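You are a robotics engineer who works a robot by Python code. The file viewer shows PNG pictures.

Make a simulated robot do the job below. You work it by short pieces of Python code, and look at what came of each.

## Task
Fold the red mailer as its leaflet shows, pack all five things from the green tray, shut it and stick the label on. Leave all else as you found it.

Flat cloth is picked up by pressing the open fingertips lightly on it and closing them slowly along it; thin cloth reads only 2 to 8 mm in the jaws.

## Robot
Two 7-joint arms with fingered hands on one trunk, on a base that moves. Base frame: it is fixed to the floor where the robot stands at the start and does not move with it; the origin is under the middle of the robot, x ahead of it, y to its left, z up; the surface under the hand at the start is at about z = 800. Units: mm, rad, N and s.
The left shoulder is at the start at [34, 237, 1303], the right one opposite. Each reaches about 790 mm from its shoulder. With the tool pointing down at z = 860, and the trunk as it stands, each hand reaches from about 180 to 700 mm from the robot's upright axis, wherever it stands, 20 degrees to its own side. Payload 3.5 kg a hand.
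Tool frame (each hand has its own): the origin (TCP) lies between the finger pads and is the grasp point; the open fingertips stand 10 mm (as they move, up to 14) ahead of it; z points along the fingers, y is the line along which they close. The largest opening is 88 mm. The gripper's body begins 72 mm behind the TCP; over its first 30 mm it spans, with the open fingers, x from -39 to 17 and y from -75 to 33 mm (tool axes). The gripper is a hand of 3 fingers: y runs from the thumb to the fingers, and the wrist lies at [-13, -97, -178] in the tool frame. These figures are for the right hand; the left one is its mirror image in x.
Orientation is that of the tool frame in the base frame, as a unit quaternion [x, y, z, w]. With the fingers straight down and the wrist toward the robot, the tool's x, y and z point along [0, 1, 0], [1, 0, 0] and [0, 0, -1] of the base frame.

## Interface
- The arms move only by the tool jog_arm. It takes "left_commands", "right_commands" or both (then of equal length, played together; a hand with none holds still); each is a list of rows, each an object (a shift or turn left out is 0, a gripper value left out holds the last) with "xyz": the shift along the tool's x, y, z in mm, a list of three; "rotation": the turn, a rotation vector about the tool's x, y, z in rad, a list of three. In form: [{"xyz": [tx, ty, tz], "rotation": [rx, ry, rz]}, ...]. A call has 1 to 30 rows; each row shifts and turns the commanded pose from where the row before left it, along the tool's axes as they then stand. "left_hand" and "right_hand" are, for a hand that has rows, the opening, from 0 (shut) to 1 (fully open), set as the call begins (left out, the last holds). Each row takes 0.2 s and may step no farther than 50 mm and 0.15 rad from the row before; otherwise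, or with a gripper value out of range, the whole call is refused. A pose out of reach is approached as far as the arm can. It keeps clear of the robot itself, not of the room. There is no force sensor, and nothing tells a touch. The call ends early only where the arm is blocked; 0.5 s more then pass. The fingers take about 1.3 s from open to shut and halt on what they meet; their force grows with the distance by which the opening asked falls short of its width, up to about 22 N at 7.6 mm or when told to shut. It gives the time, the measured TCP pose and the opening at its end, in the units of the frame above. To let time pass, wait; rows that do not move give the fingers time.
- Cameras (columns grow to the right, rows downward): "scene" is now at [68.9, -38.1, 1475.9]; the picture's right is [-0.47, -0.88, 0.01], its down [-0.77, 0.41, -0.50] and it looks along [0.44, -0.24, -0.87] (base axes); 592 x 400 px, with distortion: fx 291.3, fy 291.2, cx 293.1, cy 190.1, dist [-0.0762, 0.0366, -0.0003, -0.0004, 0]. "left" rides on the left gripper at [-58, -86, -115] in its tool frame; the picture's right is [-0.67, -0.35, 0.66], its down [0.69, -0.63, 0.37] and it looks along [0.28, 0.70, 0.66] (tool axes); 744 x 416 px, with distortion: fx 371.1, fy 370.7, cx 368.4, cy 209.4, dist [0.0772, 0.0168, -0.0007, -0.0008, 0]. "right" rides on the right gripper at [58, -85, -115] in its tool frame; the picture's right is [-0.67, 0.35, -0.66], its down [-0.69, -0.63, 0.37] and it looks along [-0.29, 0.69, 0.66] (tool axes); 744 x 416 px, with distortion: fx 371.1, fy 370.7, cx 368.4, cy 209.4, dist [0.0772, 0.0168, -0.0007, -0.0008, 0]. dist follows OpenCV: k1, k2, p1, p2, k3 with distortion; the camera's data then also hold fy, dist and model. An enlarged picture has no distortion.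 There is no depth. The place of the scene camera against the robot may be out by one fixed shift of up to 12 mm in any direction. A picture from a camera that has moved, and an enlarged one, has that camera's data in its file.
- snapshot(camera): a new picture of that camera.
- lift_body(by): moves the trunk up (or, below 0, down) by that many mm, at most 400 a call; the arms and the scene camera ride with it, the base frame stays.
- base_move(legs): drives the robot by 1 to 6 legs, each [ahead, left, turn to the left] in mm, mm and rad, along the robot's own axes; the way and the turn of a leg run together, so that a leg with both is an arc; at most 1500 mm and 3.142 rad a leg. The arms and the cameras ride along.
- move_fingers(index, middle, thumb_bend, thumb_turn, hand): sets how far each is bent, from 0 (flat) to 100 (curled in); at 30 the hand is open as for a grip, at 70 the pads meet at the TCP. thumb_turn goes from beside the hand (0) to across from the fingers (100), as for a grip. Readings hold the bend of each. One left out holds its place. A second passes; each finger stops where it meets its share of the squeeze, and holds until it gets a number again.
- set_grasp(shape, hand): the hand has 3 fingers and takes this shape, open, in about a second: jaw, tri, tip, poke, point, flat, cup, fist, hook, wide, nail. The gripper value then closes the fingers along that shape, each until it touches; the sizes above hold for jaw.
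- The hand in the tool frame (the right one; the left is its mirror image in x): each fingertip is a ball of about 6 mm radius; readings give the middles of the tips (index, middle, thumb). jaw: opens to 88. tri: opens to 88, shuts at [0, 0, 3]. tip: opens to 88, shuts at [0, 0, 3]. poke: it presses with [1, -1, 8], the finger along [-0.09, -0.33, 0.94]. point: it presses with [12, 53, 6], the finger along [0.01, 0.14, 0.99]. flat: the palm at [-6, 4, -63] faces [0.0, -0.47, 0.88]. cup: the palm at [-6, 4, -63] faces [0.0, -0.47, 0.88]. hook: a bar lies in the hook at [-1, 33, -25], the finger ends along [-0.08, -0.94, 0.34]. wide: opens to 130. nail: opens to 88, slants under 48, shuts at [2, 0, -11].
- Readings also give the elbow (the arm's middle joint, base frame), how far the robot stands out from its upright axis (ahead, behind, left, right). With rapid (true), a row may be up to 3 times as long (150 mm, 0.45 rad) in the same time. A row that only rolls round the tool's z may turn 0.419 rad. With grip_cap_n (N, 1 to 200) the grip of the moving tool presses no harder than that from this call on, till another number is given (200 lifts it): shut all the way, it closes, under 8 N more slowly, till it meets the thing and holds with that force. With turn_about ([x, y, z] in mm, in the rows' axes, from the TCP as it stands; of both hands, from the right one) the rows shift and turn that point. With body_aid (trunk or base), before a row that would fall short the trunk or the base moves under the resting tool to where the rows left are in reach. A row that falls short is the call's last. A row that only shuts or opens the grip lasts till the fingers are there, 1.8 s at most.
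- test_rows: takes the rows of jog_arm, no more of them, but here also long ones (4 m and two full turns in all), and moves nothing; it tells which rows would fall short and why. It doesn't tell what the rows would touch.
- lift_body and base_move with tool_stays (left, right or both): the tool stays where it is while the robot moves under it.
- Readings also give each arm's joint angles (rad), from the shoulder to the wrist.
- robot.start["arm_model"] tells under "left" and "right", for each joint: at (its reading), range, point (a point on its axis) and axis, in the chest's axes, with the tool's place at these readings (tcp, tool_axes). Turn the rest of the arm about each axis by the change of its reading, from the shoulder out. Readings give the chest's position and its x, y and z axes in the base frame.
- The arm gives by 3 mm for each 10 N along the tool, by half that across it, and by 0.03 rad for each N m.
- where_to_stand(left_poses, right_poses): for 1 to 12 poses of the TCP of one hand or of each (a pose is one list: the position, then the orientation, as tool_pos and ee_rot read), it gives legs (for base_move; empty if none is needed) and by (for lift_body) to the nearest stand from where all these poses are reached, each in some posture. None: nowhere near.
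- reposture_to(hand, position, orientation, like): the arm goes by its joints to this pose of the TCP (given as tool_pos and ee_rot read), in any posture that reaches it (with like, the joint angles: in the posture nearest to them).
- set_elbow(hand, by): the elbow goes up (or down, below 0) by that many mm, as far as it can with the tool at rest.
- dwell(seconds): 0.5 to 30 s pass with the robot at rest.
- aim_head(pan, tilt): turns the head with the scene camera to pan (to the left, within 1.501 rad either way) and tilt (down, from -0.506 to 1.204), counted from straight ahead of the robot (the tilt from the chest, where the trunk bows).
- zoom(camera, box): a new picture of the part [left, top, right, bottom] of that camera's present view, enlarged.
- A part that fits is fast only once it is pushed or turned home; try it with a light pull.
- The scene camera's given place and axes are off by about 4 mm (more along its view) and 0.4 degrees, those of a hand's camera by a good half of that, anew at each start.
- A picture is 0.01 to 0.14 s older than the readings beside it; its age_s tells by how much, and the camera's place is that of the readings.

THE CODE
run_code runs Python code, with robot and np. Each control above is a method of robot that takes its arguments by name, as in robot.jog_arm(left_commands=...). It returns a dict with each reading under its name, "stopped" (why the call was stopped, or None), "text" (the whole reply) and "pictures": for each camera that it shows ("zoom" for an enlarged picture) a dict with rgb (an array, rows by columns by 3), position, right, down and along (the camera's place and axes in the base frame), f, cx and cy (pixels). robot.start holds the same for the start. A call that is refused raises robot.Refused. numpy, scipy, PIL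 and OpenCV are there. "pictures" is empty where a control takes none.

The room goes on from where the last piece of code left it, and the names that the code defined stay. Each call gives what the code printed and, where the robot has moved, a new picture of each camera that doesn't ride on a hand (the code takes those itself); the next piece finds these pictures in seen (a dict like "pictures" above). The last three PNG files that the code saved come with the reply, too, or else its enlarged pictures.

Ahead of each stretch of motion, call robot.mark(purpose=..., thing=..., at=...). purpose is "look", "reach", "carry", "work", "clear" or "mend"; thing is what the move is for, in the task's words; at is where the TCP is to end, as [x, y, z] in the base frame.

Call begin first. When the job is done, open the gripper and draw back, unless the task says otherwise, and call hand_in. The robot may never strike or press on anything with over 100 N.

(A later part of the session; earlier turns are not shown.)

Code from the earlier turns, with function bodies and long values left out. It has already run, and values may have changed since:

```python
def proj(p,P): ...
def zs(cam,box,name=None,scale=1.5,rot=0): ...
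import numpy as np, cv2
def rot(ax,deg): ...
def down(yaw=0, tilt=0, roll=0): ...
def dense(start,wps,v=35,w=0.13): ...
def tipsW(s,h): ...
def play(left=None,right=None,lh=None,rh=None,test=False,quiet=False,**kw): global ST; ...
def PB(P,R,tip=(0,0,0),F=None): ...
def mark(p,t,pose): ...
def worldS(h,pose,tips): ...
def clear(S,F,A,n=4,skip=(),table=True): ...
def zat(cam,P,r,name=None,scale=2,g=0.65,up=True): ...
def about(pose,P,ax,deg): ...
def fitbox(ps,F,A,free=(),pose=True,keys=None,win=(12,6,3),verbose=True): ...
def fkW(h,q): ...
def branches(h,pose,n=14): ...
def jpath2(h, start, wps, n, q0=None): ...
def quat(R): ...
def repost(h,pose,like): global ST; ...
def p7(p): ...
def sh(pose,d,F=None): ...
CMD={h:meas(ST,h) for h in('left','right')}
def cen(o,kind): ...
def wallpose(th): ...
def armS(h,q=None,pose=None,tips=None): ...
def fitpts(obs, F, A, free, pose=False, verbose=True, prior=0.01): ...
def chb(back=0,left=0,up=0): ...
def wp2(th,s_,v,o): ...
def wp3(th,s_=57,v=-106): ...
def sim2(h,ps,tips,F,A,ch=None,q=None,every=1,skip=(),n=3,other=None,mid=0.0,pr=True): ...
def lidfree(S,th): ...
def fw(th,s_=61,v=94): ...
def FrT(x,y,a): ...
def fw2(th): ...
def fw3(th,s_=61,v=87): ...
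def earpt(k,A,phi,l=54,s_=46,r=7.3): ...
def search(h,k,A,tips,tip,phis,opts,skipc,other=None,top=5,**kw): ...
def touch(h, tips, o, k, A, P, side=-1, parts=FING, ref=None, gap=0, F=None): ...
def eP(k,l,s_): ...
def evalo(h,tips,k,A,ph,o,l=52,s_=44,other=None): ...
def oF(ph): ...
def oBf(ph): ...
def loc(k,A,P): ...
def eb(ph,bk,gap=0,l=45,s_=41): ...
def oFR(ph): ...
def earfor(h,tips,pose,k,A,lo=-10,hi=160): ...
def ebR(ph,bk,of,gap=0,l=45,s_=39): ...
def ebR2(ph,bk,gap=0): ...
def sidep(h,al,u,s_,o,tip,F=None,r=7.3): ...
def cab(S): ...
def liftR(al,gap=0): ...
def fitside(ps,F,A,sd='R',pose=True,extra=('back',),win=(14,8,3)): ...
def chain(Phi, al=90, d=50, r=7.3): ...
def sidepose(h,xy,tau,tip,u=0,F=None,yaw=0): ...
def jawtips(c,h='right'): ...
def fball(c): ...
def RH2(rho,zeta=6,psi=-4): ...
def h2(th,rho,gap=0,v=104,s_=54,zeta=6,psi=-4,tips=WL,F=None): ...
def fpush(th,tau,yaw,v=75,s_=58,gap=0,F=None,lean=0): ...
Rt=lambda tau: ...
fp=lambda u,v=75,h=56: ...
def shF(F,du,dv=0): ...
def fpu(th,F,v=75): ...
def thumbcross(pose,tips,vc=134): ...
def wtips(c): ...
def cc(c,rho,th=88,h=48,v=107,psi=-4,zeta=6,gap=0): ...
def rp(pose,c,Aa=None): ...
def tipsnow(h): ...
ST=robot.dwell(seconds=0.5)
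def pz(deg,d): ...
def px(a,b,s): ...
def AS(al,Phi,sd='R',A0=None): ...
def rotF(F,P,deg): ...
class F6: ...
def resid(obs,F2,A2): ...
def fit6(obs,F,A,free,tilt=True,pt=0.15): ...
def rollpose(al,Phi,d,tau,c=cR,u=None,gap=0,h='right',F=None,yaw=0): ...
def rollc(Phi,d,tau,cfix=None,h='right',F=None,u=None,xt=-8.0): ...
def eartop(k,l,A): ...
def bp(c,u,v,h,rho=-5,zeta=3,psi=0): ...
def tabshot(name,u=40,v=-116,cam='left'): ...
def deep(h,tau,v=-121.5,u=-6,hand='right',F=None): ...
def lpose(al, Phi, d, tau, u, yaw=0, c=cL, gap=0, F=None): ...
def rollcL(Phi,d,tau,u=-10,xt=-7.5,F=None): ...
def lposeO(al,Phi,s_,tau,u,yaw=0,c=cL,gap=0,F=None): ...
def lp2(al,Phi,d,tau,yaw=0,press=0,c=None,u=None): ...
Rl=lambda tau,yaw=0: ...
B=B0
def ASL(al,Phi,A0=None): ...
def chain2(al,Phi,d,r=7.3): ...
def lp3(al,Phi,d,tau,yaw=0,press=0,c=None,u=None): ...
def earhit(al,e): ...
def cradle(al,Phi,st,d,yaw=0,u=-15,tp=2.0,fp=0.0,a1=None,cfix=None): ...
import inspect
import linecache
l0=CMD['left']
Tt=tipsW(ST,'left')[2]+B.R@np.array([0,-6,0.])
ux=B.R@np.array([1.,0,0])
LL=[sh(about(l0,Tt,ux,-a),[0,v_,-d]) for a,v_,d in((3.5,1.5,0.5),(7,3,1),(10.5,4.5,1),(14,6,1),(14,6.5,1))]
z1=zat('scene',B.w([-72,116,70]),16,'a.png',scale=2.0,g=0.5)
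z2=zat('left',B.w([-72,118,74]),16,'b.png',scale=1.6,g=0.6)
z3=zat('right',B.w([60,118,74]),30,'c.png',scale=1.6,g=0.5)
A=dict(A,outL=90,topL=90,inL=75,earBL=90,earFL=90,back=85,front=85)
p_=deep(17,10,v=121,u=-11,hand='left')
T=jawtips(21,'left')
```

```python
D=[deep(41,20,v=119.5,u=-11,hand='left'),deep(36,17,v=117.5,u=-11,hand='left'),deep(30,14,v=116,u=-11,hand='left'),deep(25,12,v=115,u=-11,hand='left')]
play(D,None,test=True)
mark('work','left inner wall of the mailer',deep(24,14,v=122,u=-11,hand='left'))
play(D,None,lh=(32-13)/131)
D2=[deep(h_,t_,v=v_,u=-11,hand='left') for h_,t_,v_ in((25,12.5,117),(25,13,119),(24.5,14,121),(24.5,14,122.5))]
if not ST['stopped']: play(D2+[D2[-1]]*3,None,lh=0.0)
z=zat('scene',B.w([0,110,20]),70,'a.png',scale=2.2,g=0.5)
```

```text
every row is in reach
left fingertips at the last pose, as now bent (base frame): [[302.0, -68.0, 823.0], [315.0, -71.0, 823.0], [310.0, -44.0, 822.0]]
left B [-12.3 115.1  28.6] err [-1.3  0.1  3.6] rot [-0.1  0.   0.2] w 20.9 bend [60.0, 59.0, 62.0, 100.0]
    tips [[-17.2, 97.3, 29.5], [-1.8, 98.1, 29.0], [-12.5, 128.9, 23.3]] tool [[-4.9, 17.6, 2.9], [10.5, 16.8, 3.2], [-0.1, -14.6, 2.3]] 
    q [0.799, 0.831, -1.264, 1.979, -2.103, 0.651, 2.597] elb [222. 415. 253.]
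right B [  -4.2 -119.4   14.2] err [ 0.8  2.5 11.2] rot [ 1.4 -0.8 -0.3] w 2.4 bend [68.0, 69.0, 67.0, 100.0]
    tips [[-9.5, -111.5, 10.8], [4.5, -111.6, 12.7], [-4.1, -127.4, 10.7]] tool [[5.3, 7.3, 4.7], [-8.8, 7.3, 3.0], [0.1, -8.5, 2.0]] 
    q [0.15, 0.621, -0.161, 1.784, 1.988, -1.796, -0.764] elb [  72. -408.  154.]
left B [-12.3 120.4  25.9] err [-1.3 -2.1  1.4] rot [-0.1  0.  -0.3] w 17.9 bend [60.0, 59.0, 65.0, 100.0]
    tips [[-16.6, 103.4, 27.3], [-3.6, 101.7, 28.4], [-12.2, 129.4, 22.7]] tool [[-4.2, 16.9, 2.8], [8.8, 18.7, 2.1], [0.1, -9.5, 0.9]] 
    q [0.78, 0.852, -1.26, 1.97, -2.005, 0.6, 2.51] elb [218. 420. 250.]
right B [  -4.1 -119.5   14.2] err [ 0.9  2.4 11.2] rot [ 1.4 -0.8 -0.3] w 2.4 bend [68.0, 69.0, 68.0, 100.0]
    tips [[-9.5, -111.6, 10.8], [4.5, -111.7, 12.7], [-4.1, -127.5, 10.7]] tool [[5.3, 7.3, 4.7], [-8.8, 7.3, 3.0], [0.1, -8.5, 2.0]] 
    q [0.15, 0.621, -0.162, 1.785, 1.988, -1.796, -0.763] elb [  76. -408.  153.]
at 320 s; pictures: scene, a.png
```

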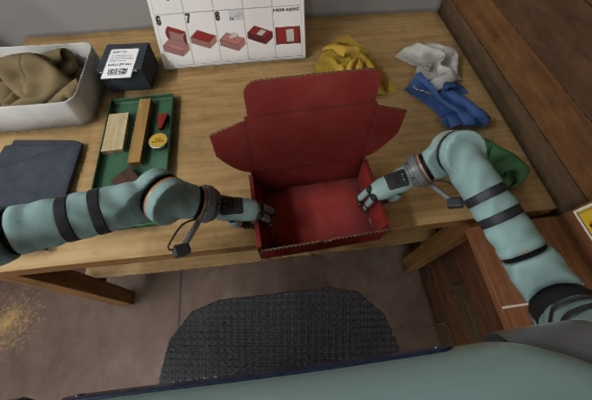

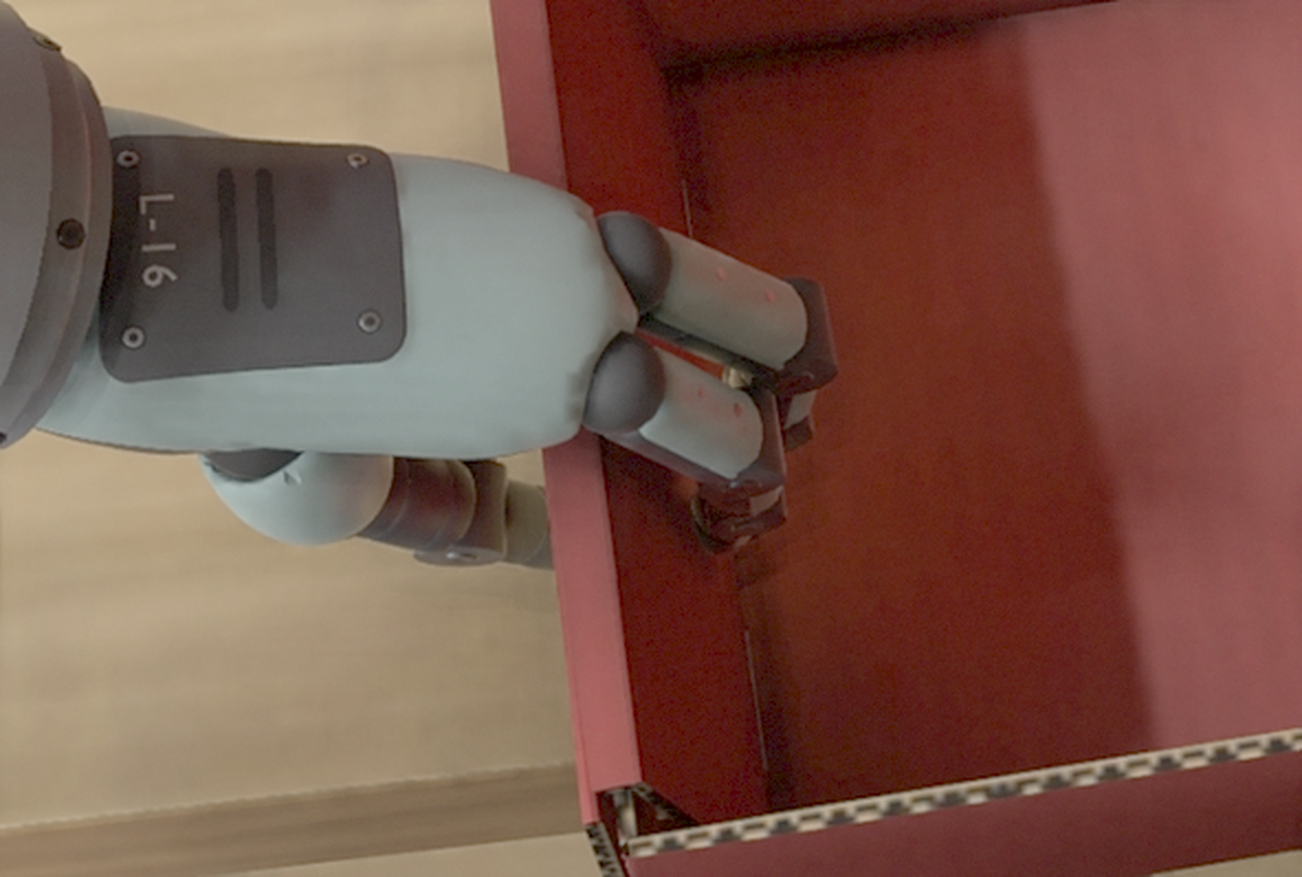

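```python
l0=CMD['left']; Tt=tipsW(ST,'left')[2]+B.R@np.array([0,-6,0.]); ux=B.R@np.array([1.,0,0])
LL=[sh(about(l0,Tt,ux,-a),[0,v_,d]) for a,v_,d in((3,1.5,0.7),(6,3,1.4),(9,4.5,2),(11,6,2.5))]
T=ST['left_fingertips']; print(clear(worldS('left',sh(LL[-1],[0,-4,0]),T),B,dict(A,inL=85),4,skip=('indexT','middleT','thumbT')))
mark('work','left inner wall of the mailer',LL[-1])
play(LL+[LL[-1]]*2,None)
z=zat('scene',B.w([0,110,20]),70,'a.png',scale=2.2,g=0.5)
```

```text
[('inL:index1', -5), ('inL:middle1', -5), ('topL:middle1', -5), ('topL:index1', -4)]
left B [-10.4 126.1  26.5] err [ 0.6 -2.7 -0.6] rot [ 2.2 -0.3  0.3] w 18.6 bend [61.0, 61.0, 64.0, 100.0]
    tips [[-16.3, 110.3, 29.5], [-0.6, 109.5, 31.0], [-10.3, 134.5, 22.0]] tool [[-6.0, 15.7, 3.3], [9.7, 17.1, 2.4], [0.1, -9.5, 0.9]] 
    q [0.703, 0.892, -1.234, 1.934, -1.62, 0.445, 2.154] elb [199. 435. 244.]
right B [  -4.1 -117.7   14.3] err [ 0.9  4.2 11.3] rot [ 1.1 -0.8 -0.3] w 2.3 bend [66.0, 67.0, 68.0, 100.0]
    tips [[-9.3, -107.7, 11.3], [4.4, -108.1, 12.0], [-3.9, -124.4, 11.3]] tool [[5.1, 9.4, 4.6], [-8.6, 8.9, 4.0], [0.0, -7.1, 1.8]] 
    q [0.154, 0.618, -0.169, 1.798, 1.976, -1.792, -0.749] elb [  71. -409.  153.]
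at 322 s; pictures: scene, a.png
```

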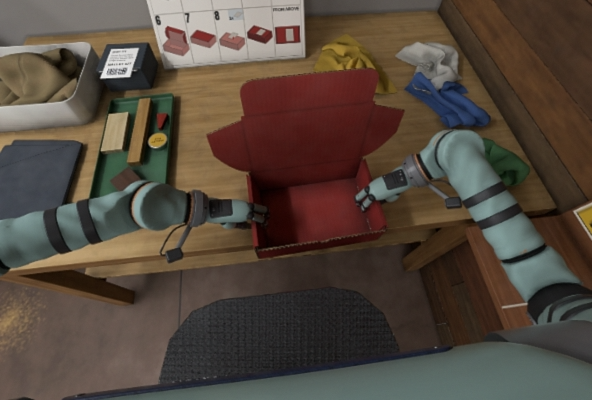

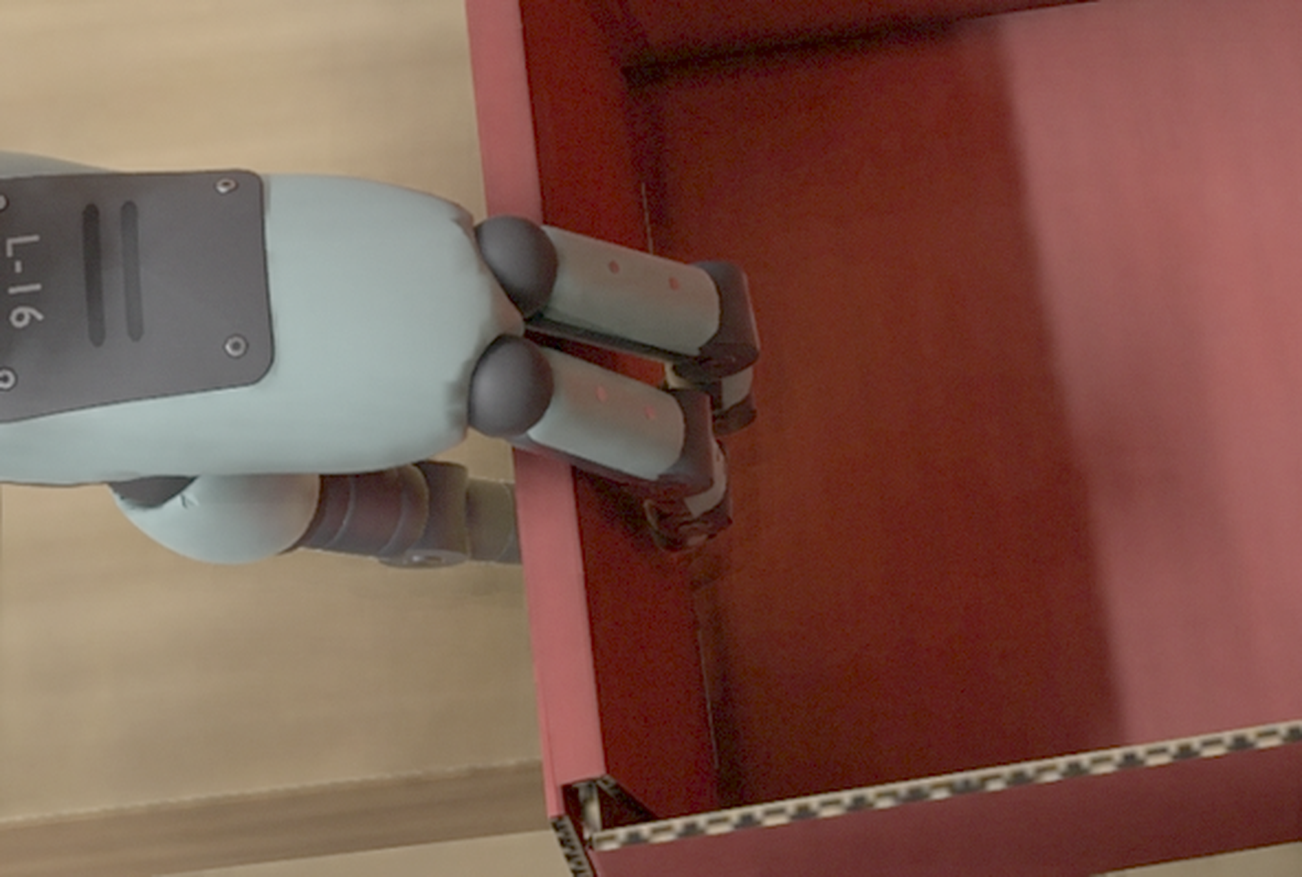

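```python
def Tas(yf,yt): 
    return [[-5.2,yf-0.5,2.9],[8.8,yf+0.5,3.0],[0,-yt,1.5]]
def pinchpose(tau,hT,yf,yt,u=-11,F=None,vT=130):
    R=rot([1,0,0],-tau)@down(-90); return PB([u,vT,hT],R,[0,-yt,1.5],F)
for a,yf,yt in ((10,15.5,12.5),(10,18,10),(0,10,10),(0,14,6)):
  print('a',a,yf,yt)
  for tau in (-8,0,6,12,16):
    s=''
    for hT in (22,18,14):
        p_=pinchpose(tau,hT,yf,yt); T=Tas(yf,yt)
        cl=clear(worldS('left',p_,T),B,dict(A,inL=90-a),2,skip=('indexT','middleT','thumbT','index2','middle2','index3','middle3','thumb2','thumb3'))
        s+=' | hT%d f%d %s'%(hT,B.l(p_[0]+p_[1]@np.array(T[0]))[2],cl)
    print('  ',tau,s)
play(dense(CMD['left'],[pinchpose(-8,22,15.5,12.5)],v=10,w=0.1),None,test=True)
sim2('left',dense(CMD['left'],[pinchpose(-8,22,15.5,12.5)],v=10,w=0.1),Tas(15,12),B,A,every=1,n=1);
```

```text
a 10 15.5 12.5
   -8  | hT22 f16 [('outL:thumb1', -4), ('topL:thumb1', -3)] | hT18 f12 [('inL:palm', -5), ('topL:palm', -5)] | hT14 f8 [('inL:palm', -8), ('topL:palm', -8)]
   0  | hT22 f20 [('topL:palm', -1), ('outL:palm', -1)] | hT18 f16 [('topL:palm', -5), ('outL:palm', -5)] | hT14 f12 [('topL:palm', -9), ('outL:palm', -9)]
   6  | hT22 f23 [('outL:palm', 1), ('topL:palm', 1)] | hT18 f19 [('outL:palm', -3), ('topL:palm', -3)] | hT14 f15 [('outL:palm', -6), ('topL:palm', -6)]
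   12  | hT22 f26 [('outL:palm', 5), ('topL:palm', 5)] | hT18 f22 [('outL:palm', 2), ('topL:palm', 2)] | hT14 f18 [('outL:palm', 0), ('topL:palm', 0)]
   16  | hT22 f28 [('topL:index1', 4), ('inL:index1', 4)] | hT18 f24 [('inL:index1', 3), ('topL:index1', 3)] | hT14 f20 [('inL:index1', 2), ('topL:index1', 2)]
a 10 18 10
   -8  | hT22 f16 [('outL:thumb1', -2), ('inL:palm', -2)] | hT18 f12 [('inL:palm', -6), ('topL:palm', -6)] | hT14 f8 [('inL:palm', -10), ('topL:palm', -10)]
   0  | hT22 f20 [('topL:palm', -1), ('outL:palm', -1)] | hT18 f16 [('topL:palm', -5), ('outL:palm', -5)] | hT14 f12 [('topL:palm', -9), ('outL:palm', -9)]
   6  | hT22 f23 [('outL:palm', 2), ('topL:palm', 2)] | hT18 f19 [('topL:palm', -1), ('outL:palm', -1)] | hT14 f15 [('topL:palm', -4), ('outL:palm', -4)]
   12  | hT22 f26 [('inL:index1', 6), ('topL:index1', 6)] | hT18 f22 [('outL:palm', 4), ('topL:palm', 4)] | hT14 f18 [('outL:palm', 2), ('topL:palm', 2)]
   16  | hT22 f28 [('topL:index1', 2), ('inL:index1', 2)] | hT18 f24 [('inL:index1', 1), ('topL:index1', 2)] | hT14 f20 [('inL:index1', 0), ('topL:index1', 0)]
a 0 10 10
   -8  | hT22 f17 [('outL:thumb1', -2), ('inL:palm', -2)] | hT18 f13 [('inL:palm', -6), ('topL:palm', -6)] | hT14 f9 [('inL:palm', -10), ('topL:palm', -10)]
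   0  | hT22 f20 [('topL:palm', -1), ('outL:palm', -1)] | hT18 f16 [('topL:palm', -5), ('outL:palm', -5)] | hT14 f12 [('topL:palm', -9), ('outL:palm', -9)]
   6  | hT22 f22 [('outL:palm', 2), ('topL:palm', 2)] | hT18 f18 [('topL:palm', -1), ('outL:palm', -1)] | hT14 f14 [('topL:palm', -4), ('outL:palm', -4)]
   12  | hT22 f24 [('inL:index1', 4), ('topL:index1', 4)] | hT18 f20 [('topL:middle1', 4), ('inL:middle1', 4)] | hT14 f16 [('outL:palm', 2), ('topL:palm', 2)]
   16  | hT22 f26 [('inL:index1', 1), ('topL:index1', 1)] | hT18 f22 [('inL:middle1', 0), ('topL:middle1', 0)] | hT14 f18 [('inL:middle1', -1), ('topL:middle1', -1)]
a 0 14 6
   -8  | hT22 f17 [('topL:palm', -2), ('inL:palm', -2)] | hT18 f13 [('topL:palm', -6), ('inL:palm', -6)] | hT14 f9 [('topL:palm', -10), ('inL:palm', -9)]
   0  | hT22 f20 [('topL:palm', 0), ('outL:palm', 0)] | hT18 f16 [('topL:palm', -3), ('outL:palm', -3)] | hT14 f12 [('topL:palm', -6), ('outL:palm', -6)]
   6  | hT22 f22 [('topL:palm', 4), ('outL:palm', 4)] | hT18 f18 [('topL:palm', 1), ('outL:palm', 1)] | hT14 f14 [('topL:palm', 0), ('outL:palm', 0)]
   12  | hT22 f24 [('topL:index1', 1), ('inL:index1', 1)] | hT18 f20 [('inL:middle1', 0), ('topL:middle1', 0)] | hT14 f16 [('inL:index1', -1), ('topL:index1', -1)]
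   16  | hT22 f26 [('inL:index1', -2), ('topL:index1', -2)] | hT18 f22 [('inL:middle1', -3), ('topL:middle1', -3)] | hT14 f18 [('inL:middle1', -4), ('topL:middle1', -4)]
every row is in reach
left fingertips at the last pose, as now bent (base frame): [[300.0, -62.0, 815.0], [315.0, -66.0, 815.0], [310.0, -39.0, 820.0]]
0 [ 0.76  0.89 -1.28  1.95 -1.75  0.46  2.32] e0/0 elb [210. 433. 254.] wr [317. 183. 162.] [('inL:index2', -8)] 
1 [ 0.84  0.88 -1.34  1.97 -1.98  0.52  2.56] e0/0 elb [227. 425. 265.] wr [318. 167. 174.] [('inL:middle2', -8)] 
2 [ 0.89  0.84 -1.36  1.98 -2.14  0.64  2.7 ] e0/0 elb [240. 414. 269.] wr [319. 150. 186.] [('inL:index2', -8)] 
3 [ 0.95  0.81 -1.38  1.98 -2.24  0.77  2.78] e0/0 elb [253. 401. 273.] wr [320. 133. 196.] [('inL:index2', -7)] 
4 [ 1.    0.76 -1.41  1.98 -2.31  0.89  2.83] e0/0 elb [266. 386. 279.] wr [321. 114. 205.] [('inL:index2', -5)] 
5 [ 1.06  0.71 -1.44  1.96 -2.35  1.    2.87] e0/0 elb [280. 368. 285.] wr [322.  94. 211.] [('inL:middleT', -4)]
at 322 s; pictures: scene
```

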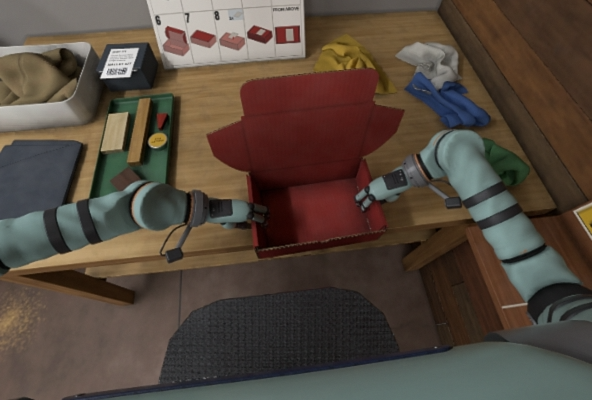

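```python
D=[deep(h_,t_,v=v_,u=-11,hand='left') for h_,t_,v_ in((27.5,20,122),(27.5,13,119),(27,6,118),(26.5,0,117.5),(26,-4,117.5))]
mark('work','left inner wall of the mailer',D[-1])
play(D,None,lh=(34-13)/131)
z=zat('scene',B.w([0,110,20]),70,'a.png',scale=2.2,g=0.5)
ps=zs('scene',[170,30,490,300]); F2,A2=fitbox([ps],B,A,free=('back','flap','wingL','wingR'),keys=['lid','flap','wingL','wingR'])
```

```text
left B [-12.6 120.1  24.7] err [-1.6  2.6 -1.3] rot [-0.3  0.2 -0.1] w 19.4 bend [62.0, 61.0, 62.0, 100.0]
    tips [[-19.7, 105.4, 20.8], [-4.0, 104.0, 20.2], [-12.4, 133.2, 24.1]] tool [[-7.1, 14.9, 3.0], [8.6, 16.3, 3.4], [0.2, -13.1, 1.4]] 
    q [0.941, 0.742, -1.323, 1.991, -2.363, 1.005, 2.773] elb [260. 386. 266.]
right B [  -3.9 -116.6   14.5] err [ 1.1  5.2 11.5] rot [ 1.1 -0.9 -0.2] w 2.2 bend [66.0, 67.0, 68.0, 100.0]
    tips [[-9.7, -108.2, 11.8], [4.5, -107.0, 12.3], [-3.8, -123.3, 11.5]] tool [[5.7, 8.0, 4.1], [-8.6, 8.9, 4.0], [0.0, -7.1, 1.8]] 
    q [0.152, 0.621, -0.164, 1.791, 1.984, -1.796, -0.759] elb [  74. -410.  154.]
fit n 125 med 0.17 TB [335.  -91.8] ang 3.47 {'back': np.float64(85.4), 'flap': np.float64(0.2), 'wingL': np.float64(0.8), 'wingR': np.float64(-0.5)}
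at 323 s; pictures: scene, a.png
```

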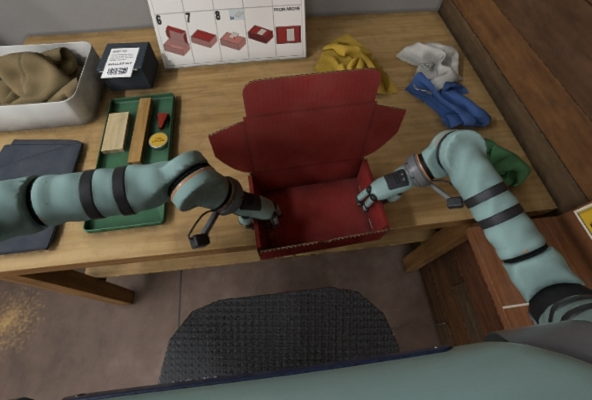

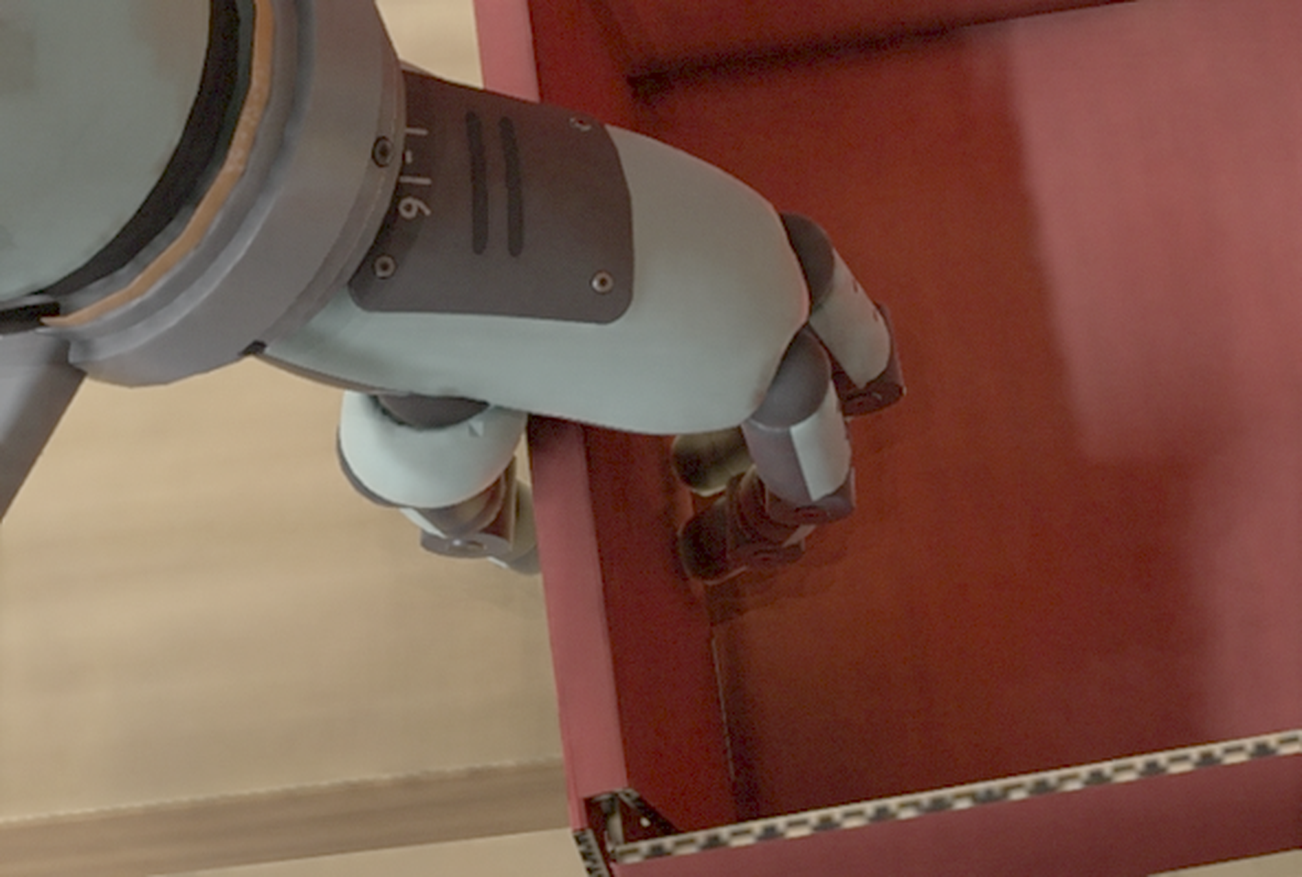

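```python
D=[deep(h_,t_,v=v_,u=-11,hand='left') for h_,t_,v_ in((26,-4,120.5),(25.7,-1.5,123),(25.4,1.5,125),(25,4.5,127),(24.7,7.5,128.5),(24.5,10,129.5))]
mark('work','left inner wall of the mailer',D[-1])
play(D+[D[-1]]*3,None,lh=0.0)
z=zat('scene',B.w([0,110,20]),70,'a.png',scale=2.2,g=0.5)
```

```text
left B [-12.  128.8  25.4] err [-1.  -0.7  0.9] rot [ 0.  -0.3  0.2] w 11.8 bend [65.0, 64.0, 67.0, 100.0]
    tips [[-20.2, 116.7, 25.3], [-2.2, 116.6, 24.8], [-13.7, 133.0, 25.2]] tool [[-8.3, 11.9, 2.2], [9.7, 11.9, 2.8], [-1.7, -4.2, -0.5]] 
    q [0.773, 0.846, -1.232, 1.995, -2.135, 0.71, 2.576] elb [220. 418. 247.]
right B [  -3.8 -116.9   14.5] err [ 1.2  5.  11.5] rot [ 1.2 -0.8 -0.3] w 2.2 bend [66.0, 67.0, 68.0, 100.0]
    tips [[-9.6, -108.4, 11.8], [4.7, -107.3, 12.3], [-3.6, -123.6, 11.5]] tool [[5.7, 8.0, 4.1], [-8.6, 8.9, 4.0], [0.0, -7.1, 1.8]] 
    q [0.152, 0.621, -0.164, 1.791, 1.984, -1.794, -0.757] elb [  72. -410.  156.]
at 325 s; pictures: scene, a.png
```

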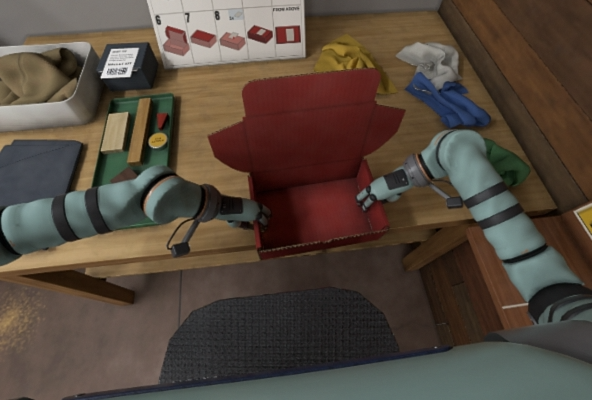

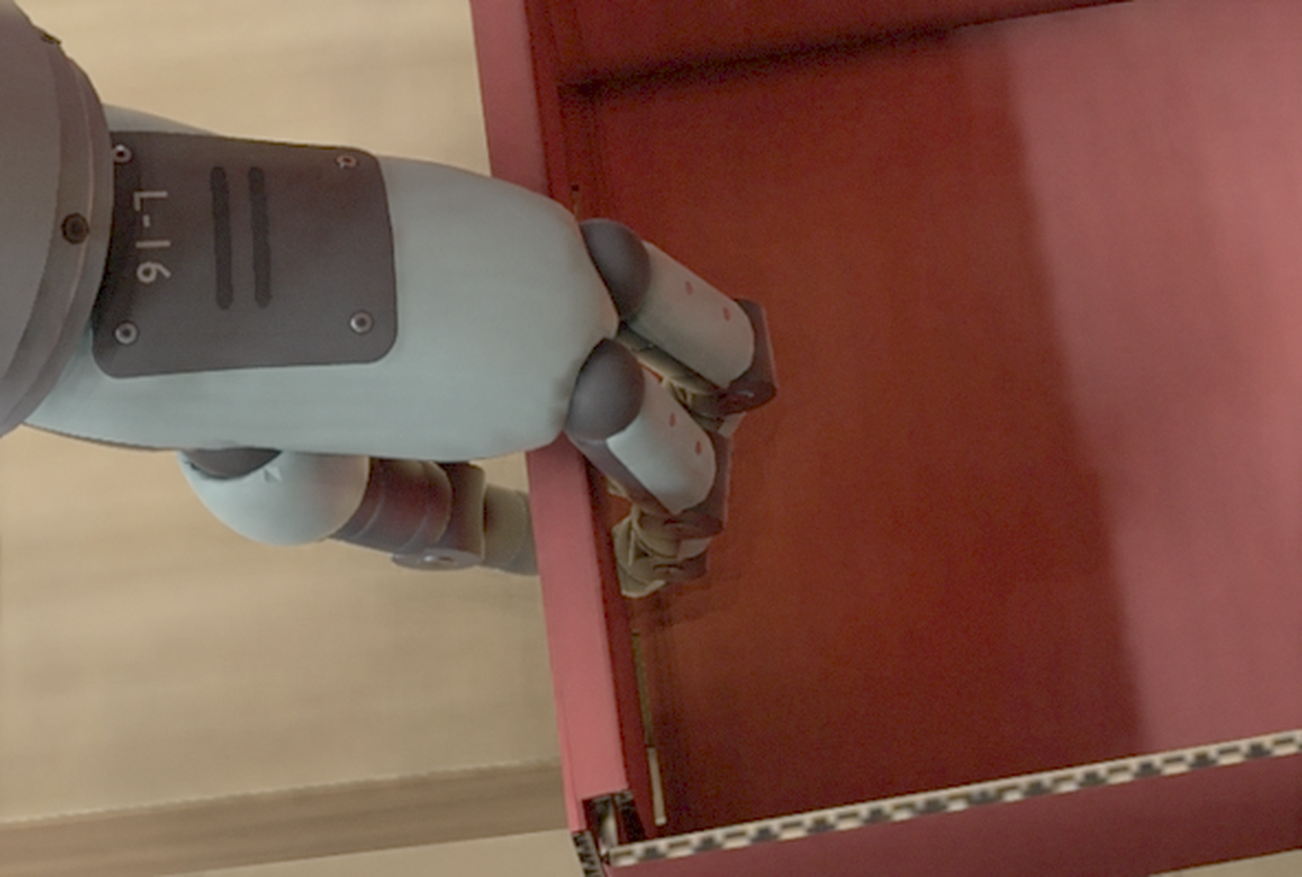

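```python
B=FrT(331.5,-91.3,3.3); A=dict(A,outL=90,topL=85,inL=95,back=85.4)
z=zat('scene',B.w([-40,116,3]),20,'a.png',scale=2,g=0.45)
z2=zat('left',B.w([-72,118,74]),16,'b.png',scale=1.4,g=0.6)
z3=zat('right',B.w([60,118,74]),30,'c.png',scale=1.4,g=0.5)
for P in ([-25,114,2.2],[-55,114,2.2],[-25,118.7,2.2],[-55,118.7,2.2],[-71.4,116,75.5],[-71.4,116,3.5]):
    print(P,((proj(z,B.w(P))[0]+0.5)*2).round(0))
```

```text
[-25, 114, 2.2] [620. 228.]
[-55, 114, 2.2] [673. 630.]
[-25, 118.7, 2.2] [555. 239.]
[-55, 118.7, 2.2] [606. 641.]
[-71.4, 116, 75.5] [585. 550.]
[-71.4, 116, 3.5] [673. 857.]
at 325 s; pictures: a.png, b.png, c.png
```

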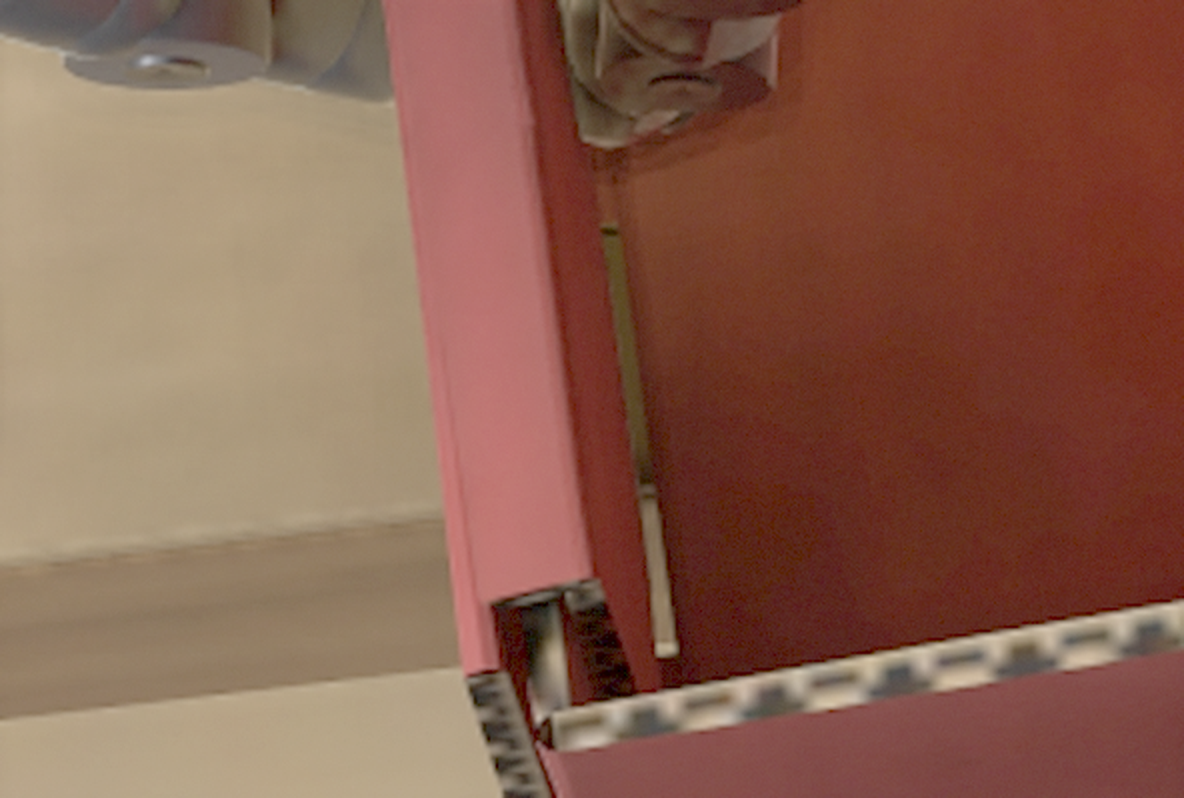

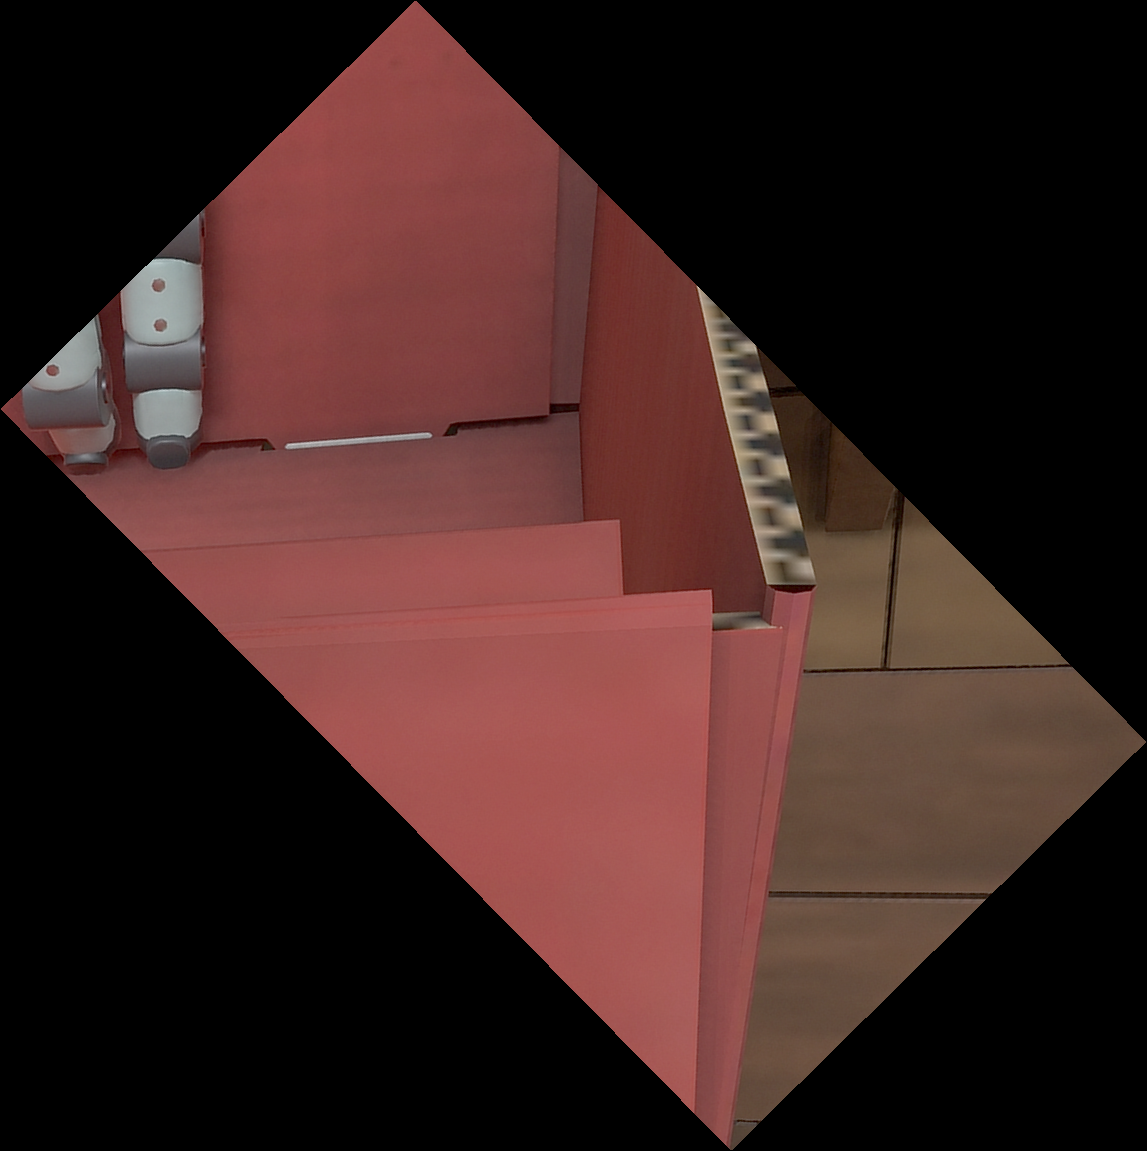

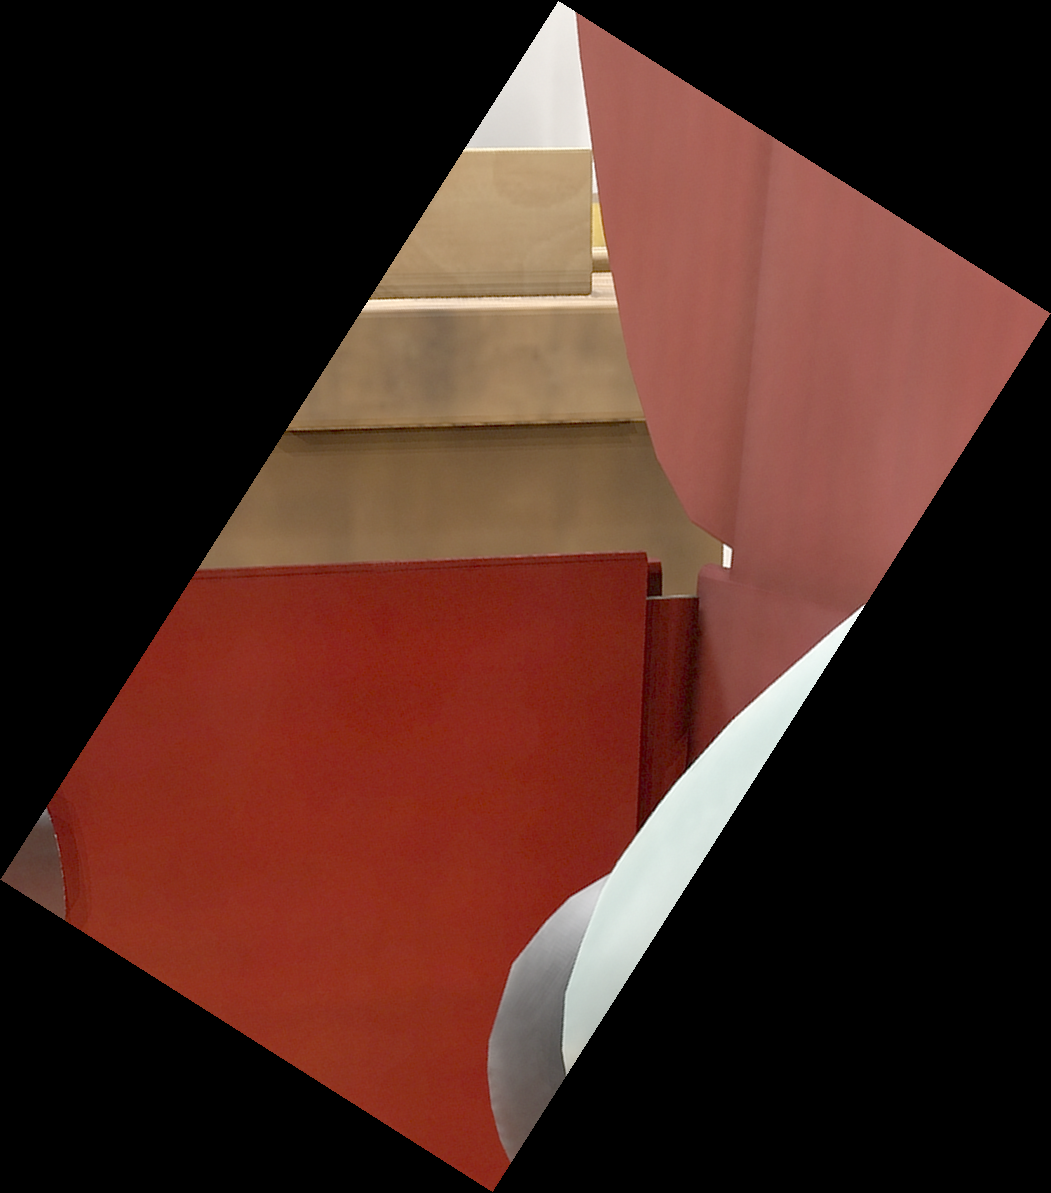

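```python
D=[deep(h_,t_,v=v_,u=-12,hand='left') for h_,t_,v_ in((24,9,124),(21,9,122.5),(18,9.5,122),(15,10,121.8),(12,10,121.8),(9,10,121.8),(6,10,121.8))]
mark('work','top of the left side wall',D[-1])
play(D,None,lh=0.0,grip_cap_n=8)
z=zat('scene',B.w([-40,116,3]),20,'a.png',scale=1.6,g=0.45)
z2=zat('left',B.w([-72,118,74]),16,'b.png',scale=1.2,g=0.6)
z3=zat('right',B.w([60,118,74]),30,'c.png',scale=1.2,g=0.5)
```

```text
left B [-13.  121.7  13.3] err [-1.  -0.1  7.3] rot [-0.4 -0.1 -0.2] w 13.1 bend [68.0, 68.0, 65.0, 100.0]
    tips [[-17.6, 111.7, 13.4], [-3.6, 111.7, 13.3], [-13.5, 128.8, 11.3]] tool [[-4.6, 9.9, 1.7], [9.4, 9.8, 1.8], [-0.6, -7.4, 0.7]] 
    q [0.757, 0.82, -1.239, 1.958, -2.128, 0.696, 2.552] elb [216. 417. 242.]
right B [  -5.4 -120.    14.5] err [ 1.   5.  11.5] rot [ 1.1 -0.9 -0.3] w 2.2 bend [66.0, 67.0, 68.0, 100.0]
    tips [[-11.2, -111.5, 11.8], [3.1, -110.4, 12.3], [-5.3, -126.7, 11.5]] tool [[5.7, 8.0, 4.1], [-8.6, 8.9, 4.0], [0.0, -7.1, 1.8]] 
    q [0.154, 0.621, -0.164, 1.787, 1.983, -1.796, -0.759] elb [  72. -410.  156.]
at 327 s; pictures: scene, a.png, b.png, c.png
```

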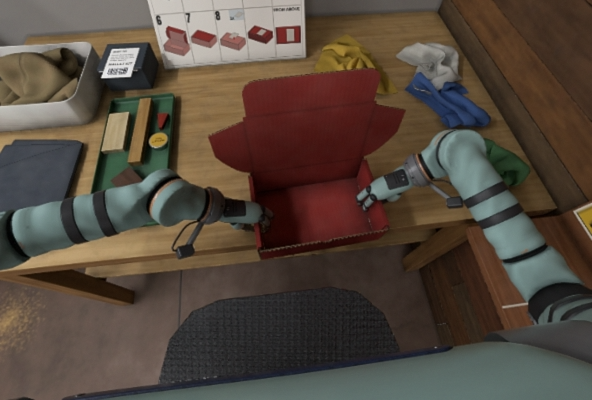

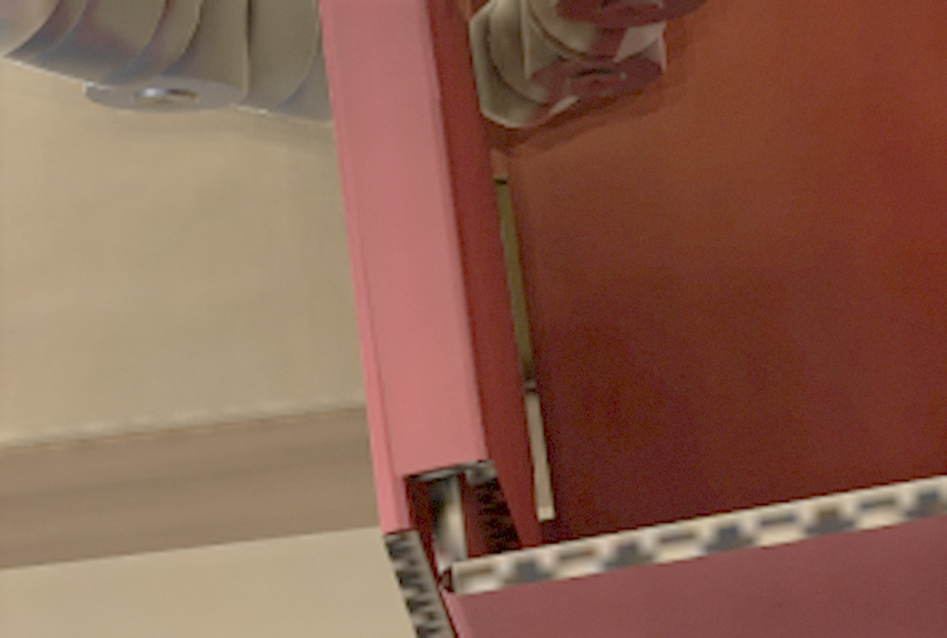

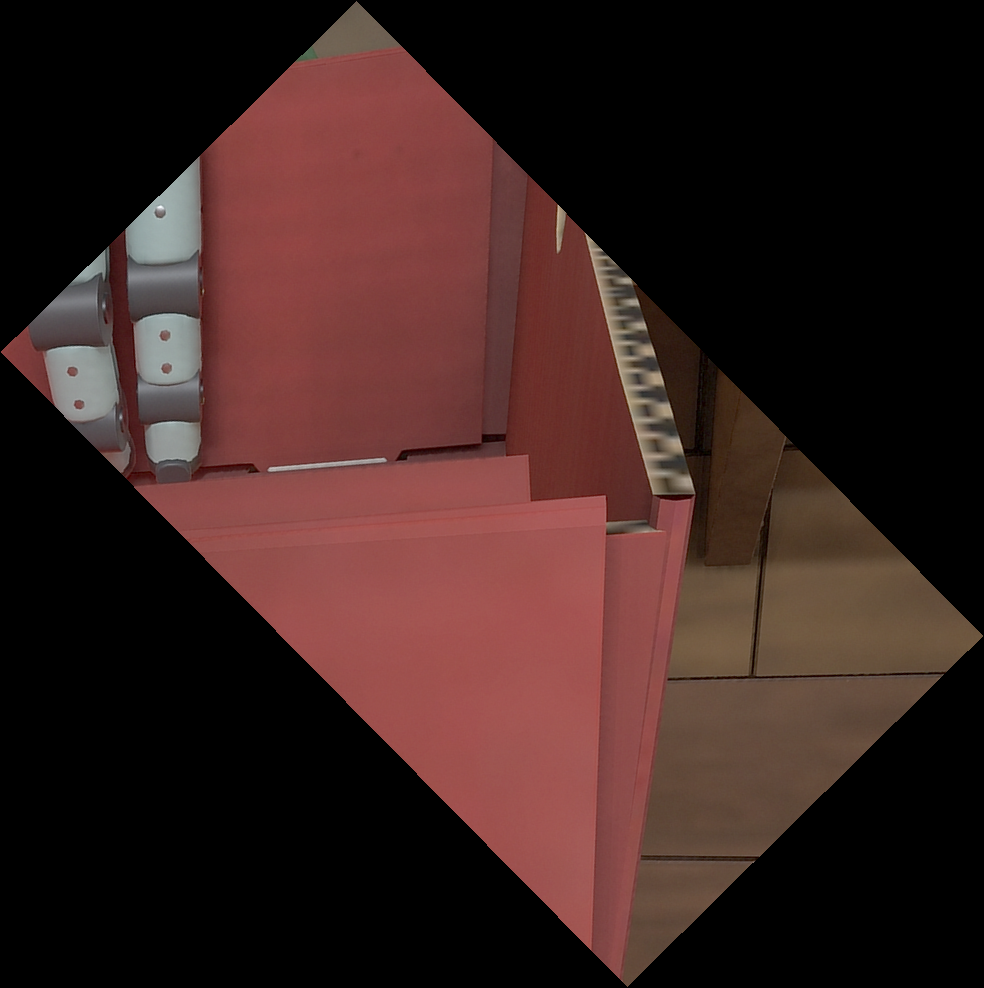

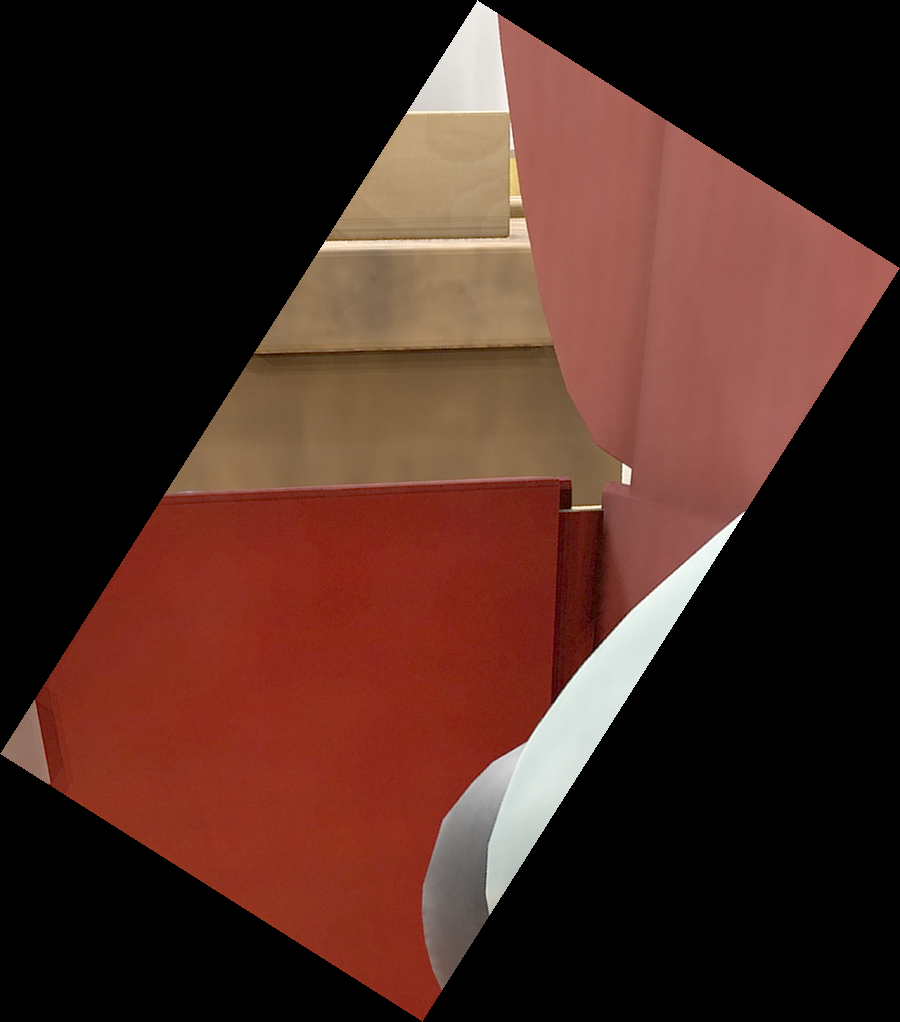

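```python
D=[deep(h_,10,v=121.8,u=-12,hand='left') for h_ in (4,2,0,-1.5)]
r0=CMD['right']; print(B.l(r0[0]))
Rr=[deep(h_,t_,v=v_,u=-6) for h_,t_,v_ in ((6,8,-124),(9,7,-123),(11,6,-122.5),(12.5,5,-122))]
mark('work','top of the left side wall',D[-1])
play(D+[D[-1]],Rr+[Rr[-1]])
z3=zat('right',B.w([60,118,74]),30,'c.png',scale=1.2,g=0.5)
z4=zat('right',B.w([-40,116,6]),28,'b.png',scale=1.3,g=0.4)
z=zat('scene',B.w([-40,116,3]),20,'a.png',scale=1.6,g=0.45)
```

```text
[  -6.436 -125.025    3.   ]
left B [-12.9 121.   13.6] err [-0.9 -0.8 15.1] rot [-0.5 -0.2 -0.2] w 13.0 bend [69.0, 67.0, 65.0, 100.0]
    tips [[-17.6, 111.0, 13.7], [-3.2, 110.5, 13.5], [-13.5, 128.1, 11.6]] tool [[-4.6, 9.9, 1.7], [9.8, 10.3, 2.0], [-0.6, -7.4, 0.7]] 
    q [0.754, 0.82, -1.237, 1.953, -2.117, 0.689, 2.538] elb [217. 416. 242.]
right B [  -5.9 -122.5   16.5] err [ 0.1 -0.5  4. ] rot [ 2.1 -0.8 -0.5] w 2.1 bend [66.0, 67.0, 68.0, 100.0]
    tips [[-11.5, -114.0, 13.3], [2.8, -113.3, 13.7], [-5.9, -129.3, 13.8]] tool [[5.7, 8.0, 4.1], [-8.6, 8.9, 4.0], [0.0, -7.1, 1.8]] 
    q [0.155, 0.618, -0.171, 1.834, 1.923, -1.808, -0.681] elb [  74. -411.  155.]
at 328 s; pictures: scene, c.png, b.png, a.png
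```

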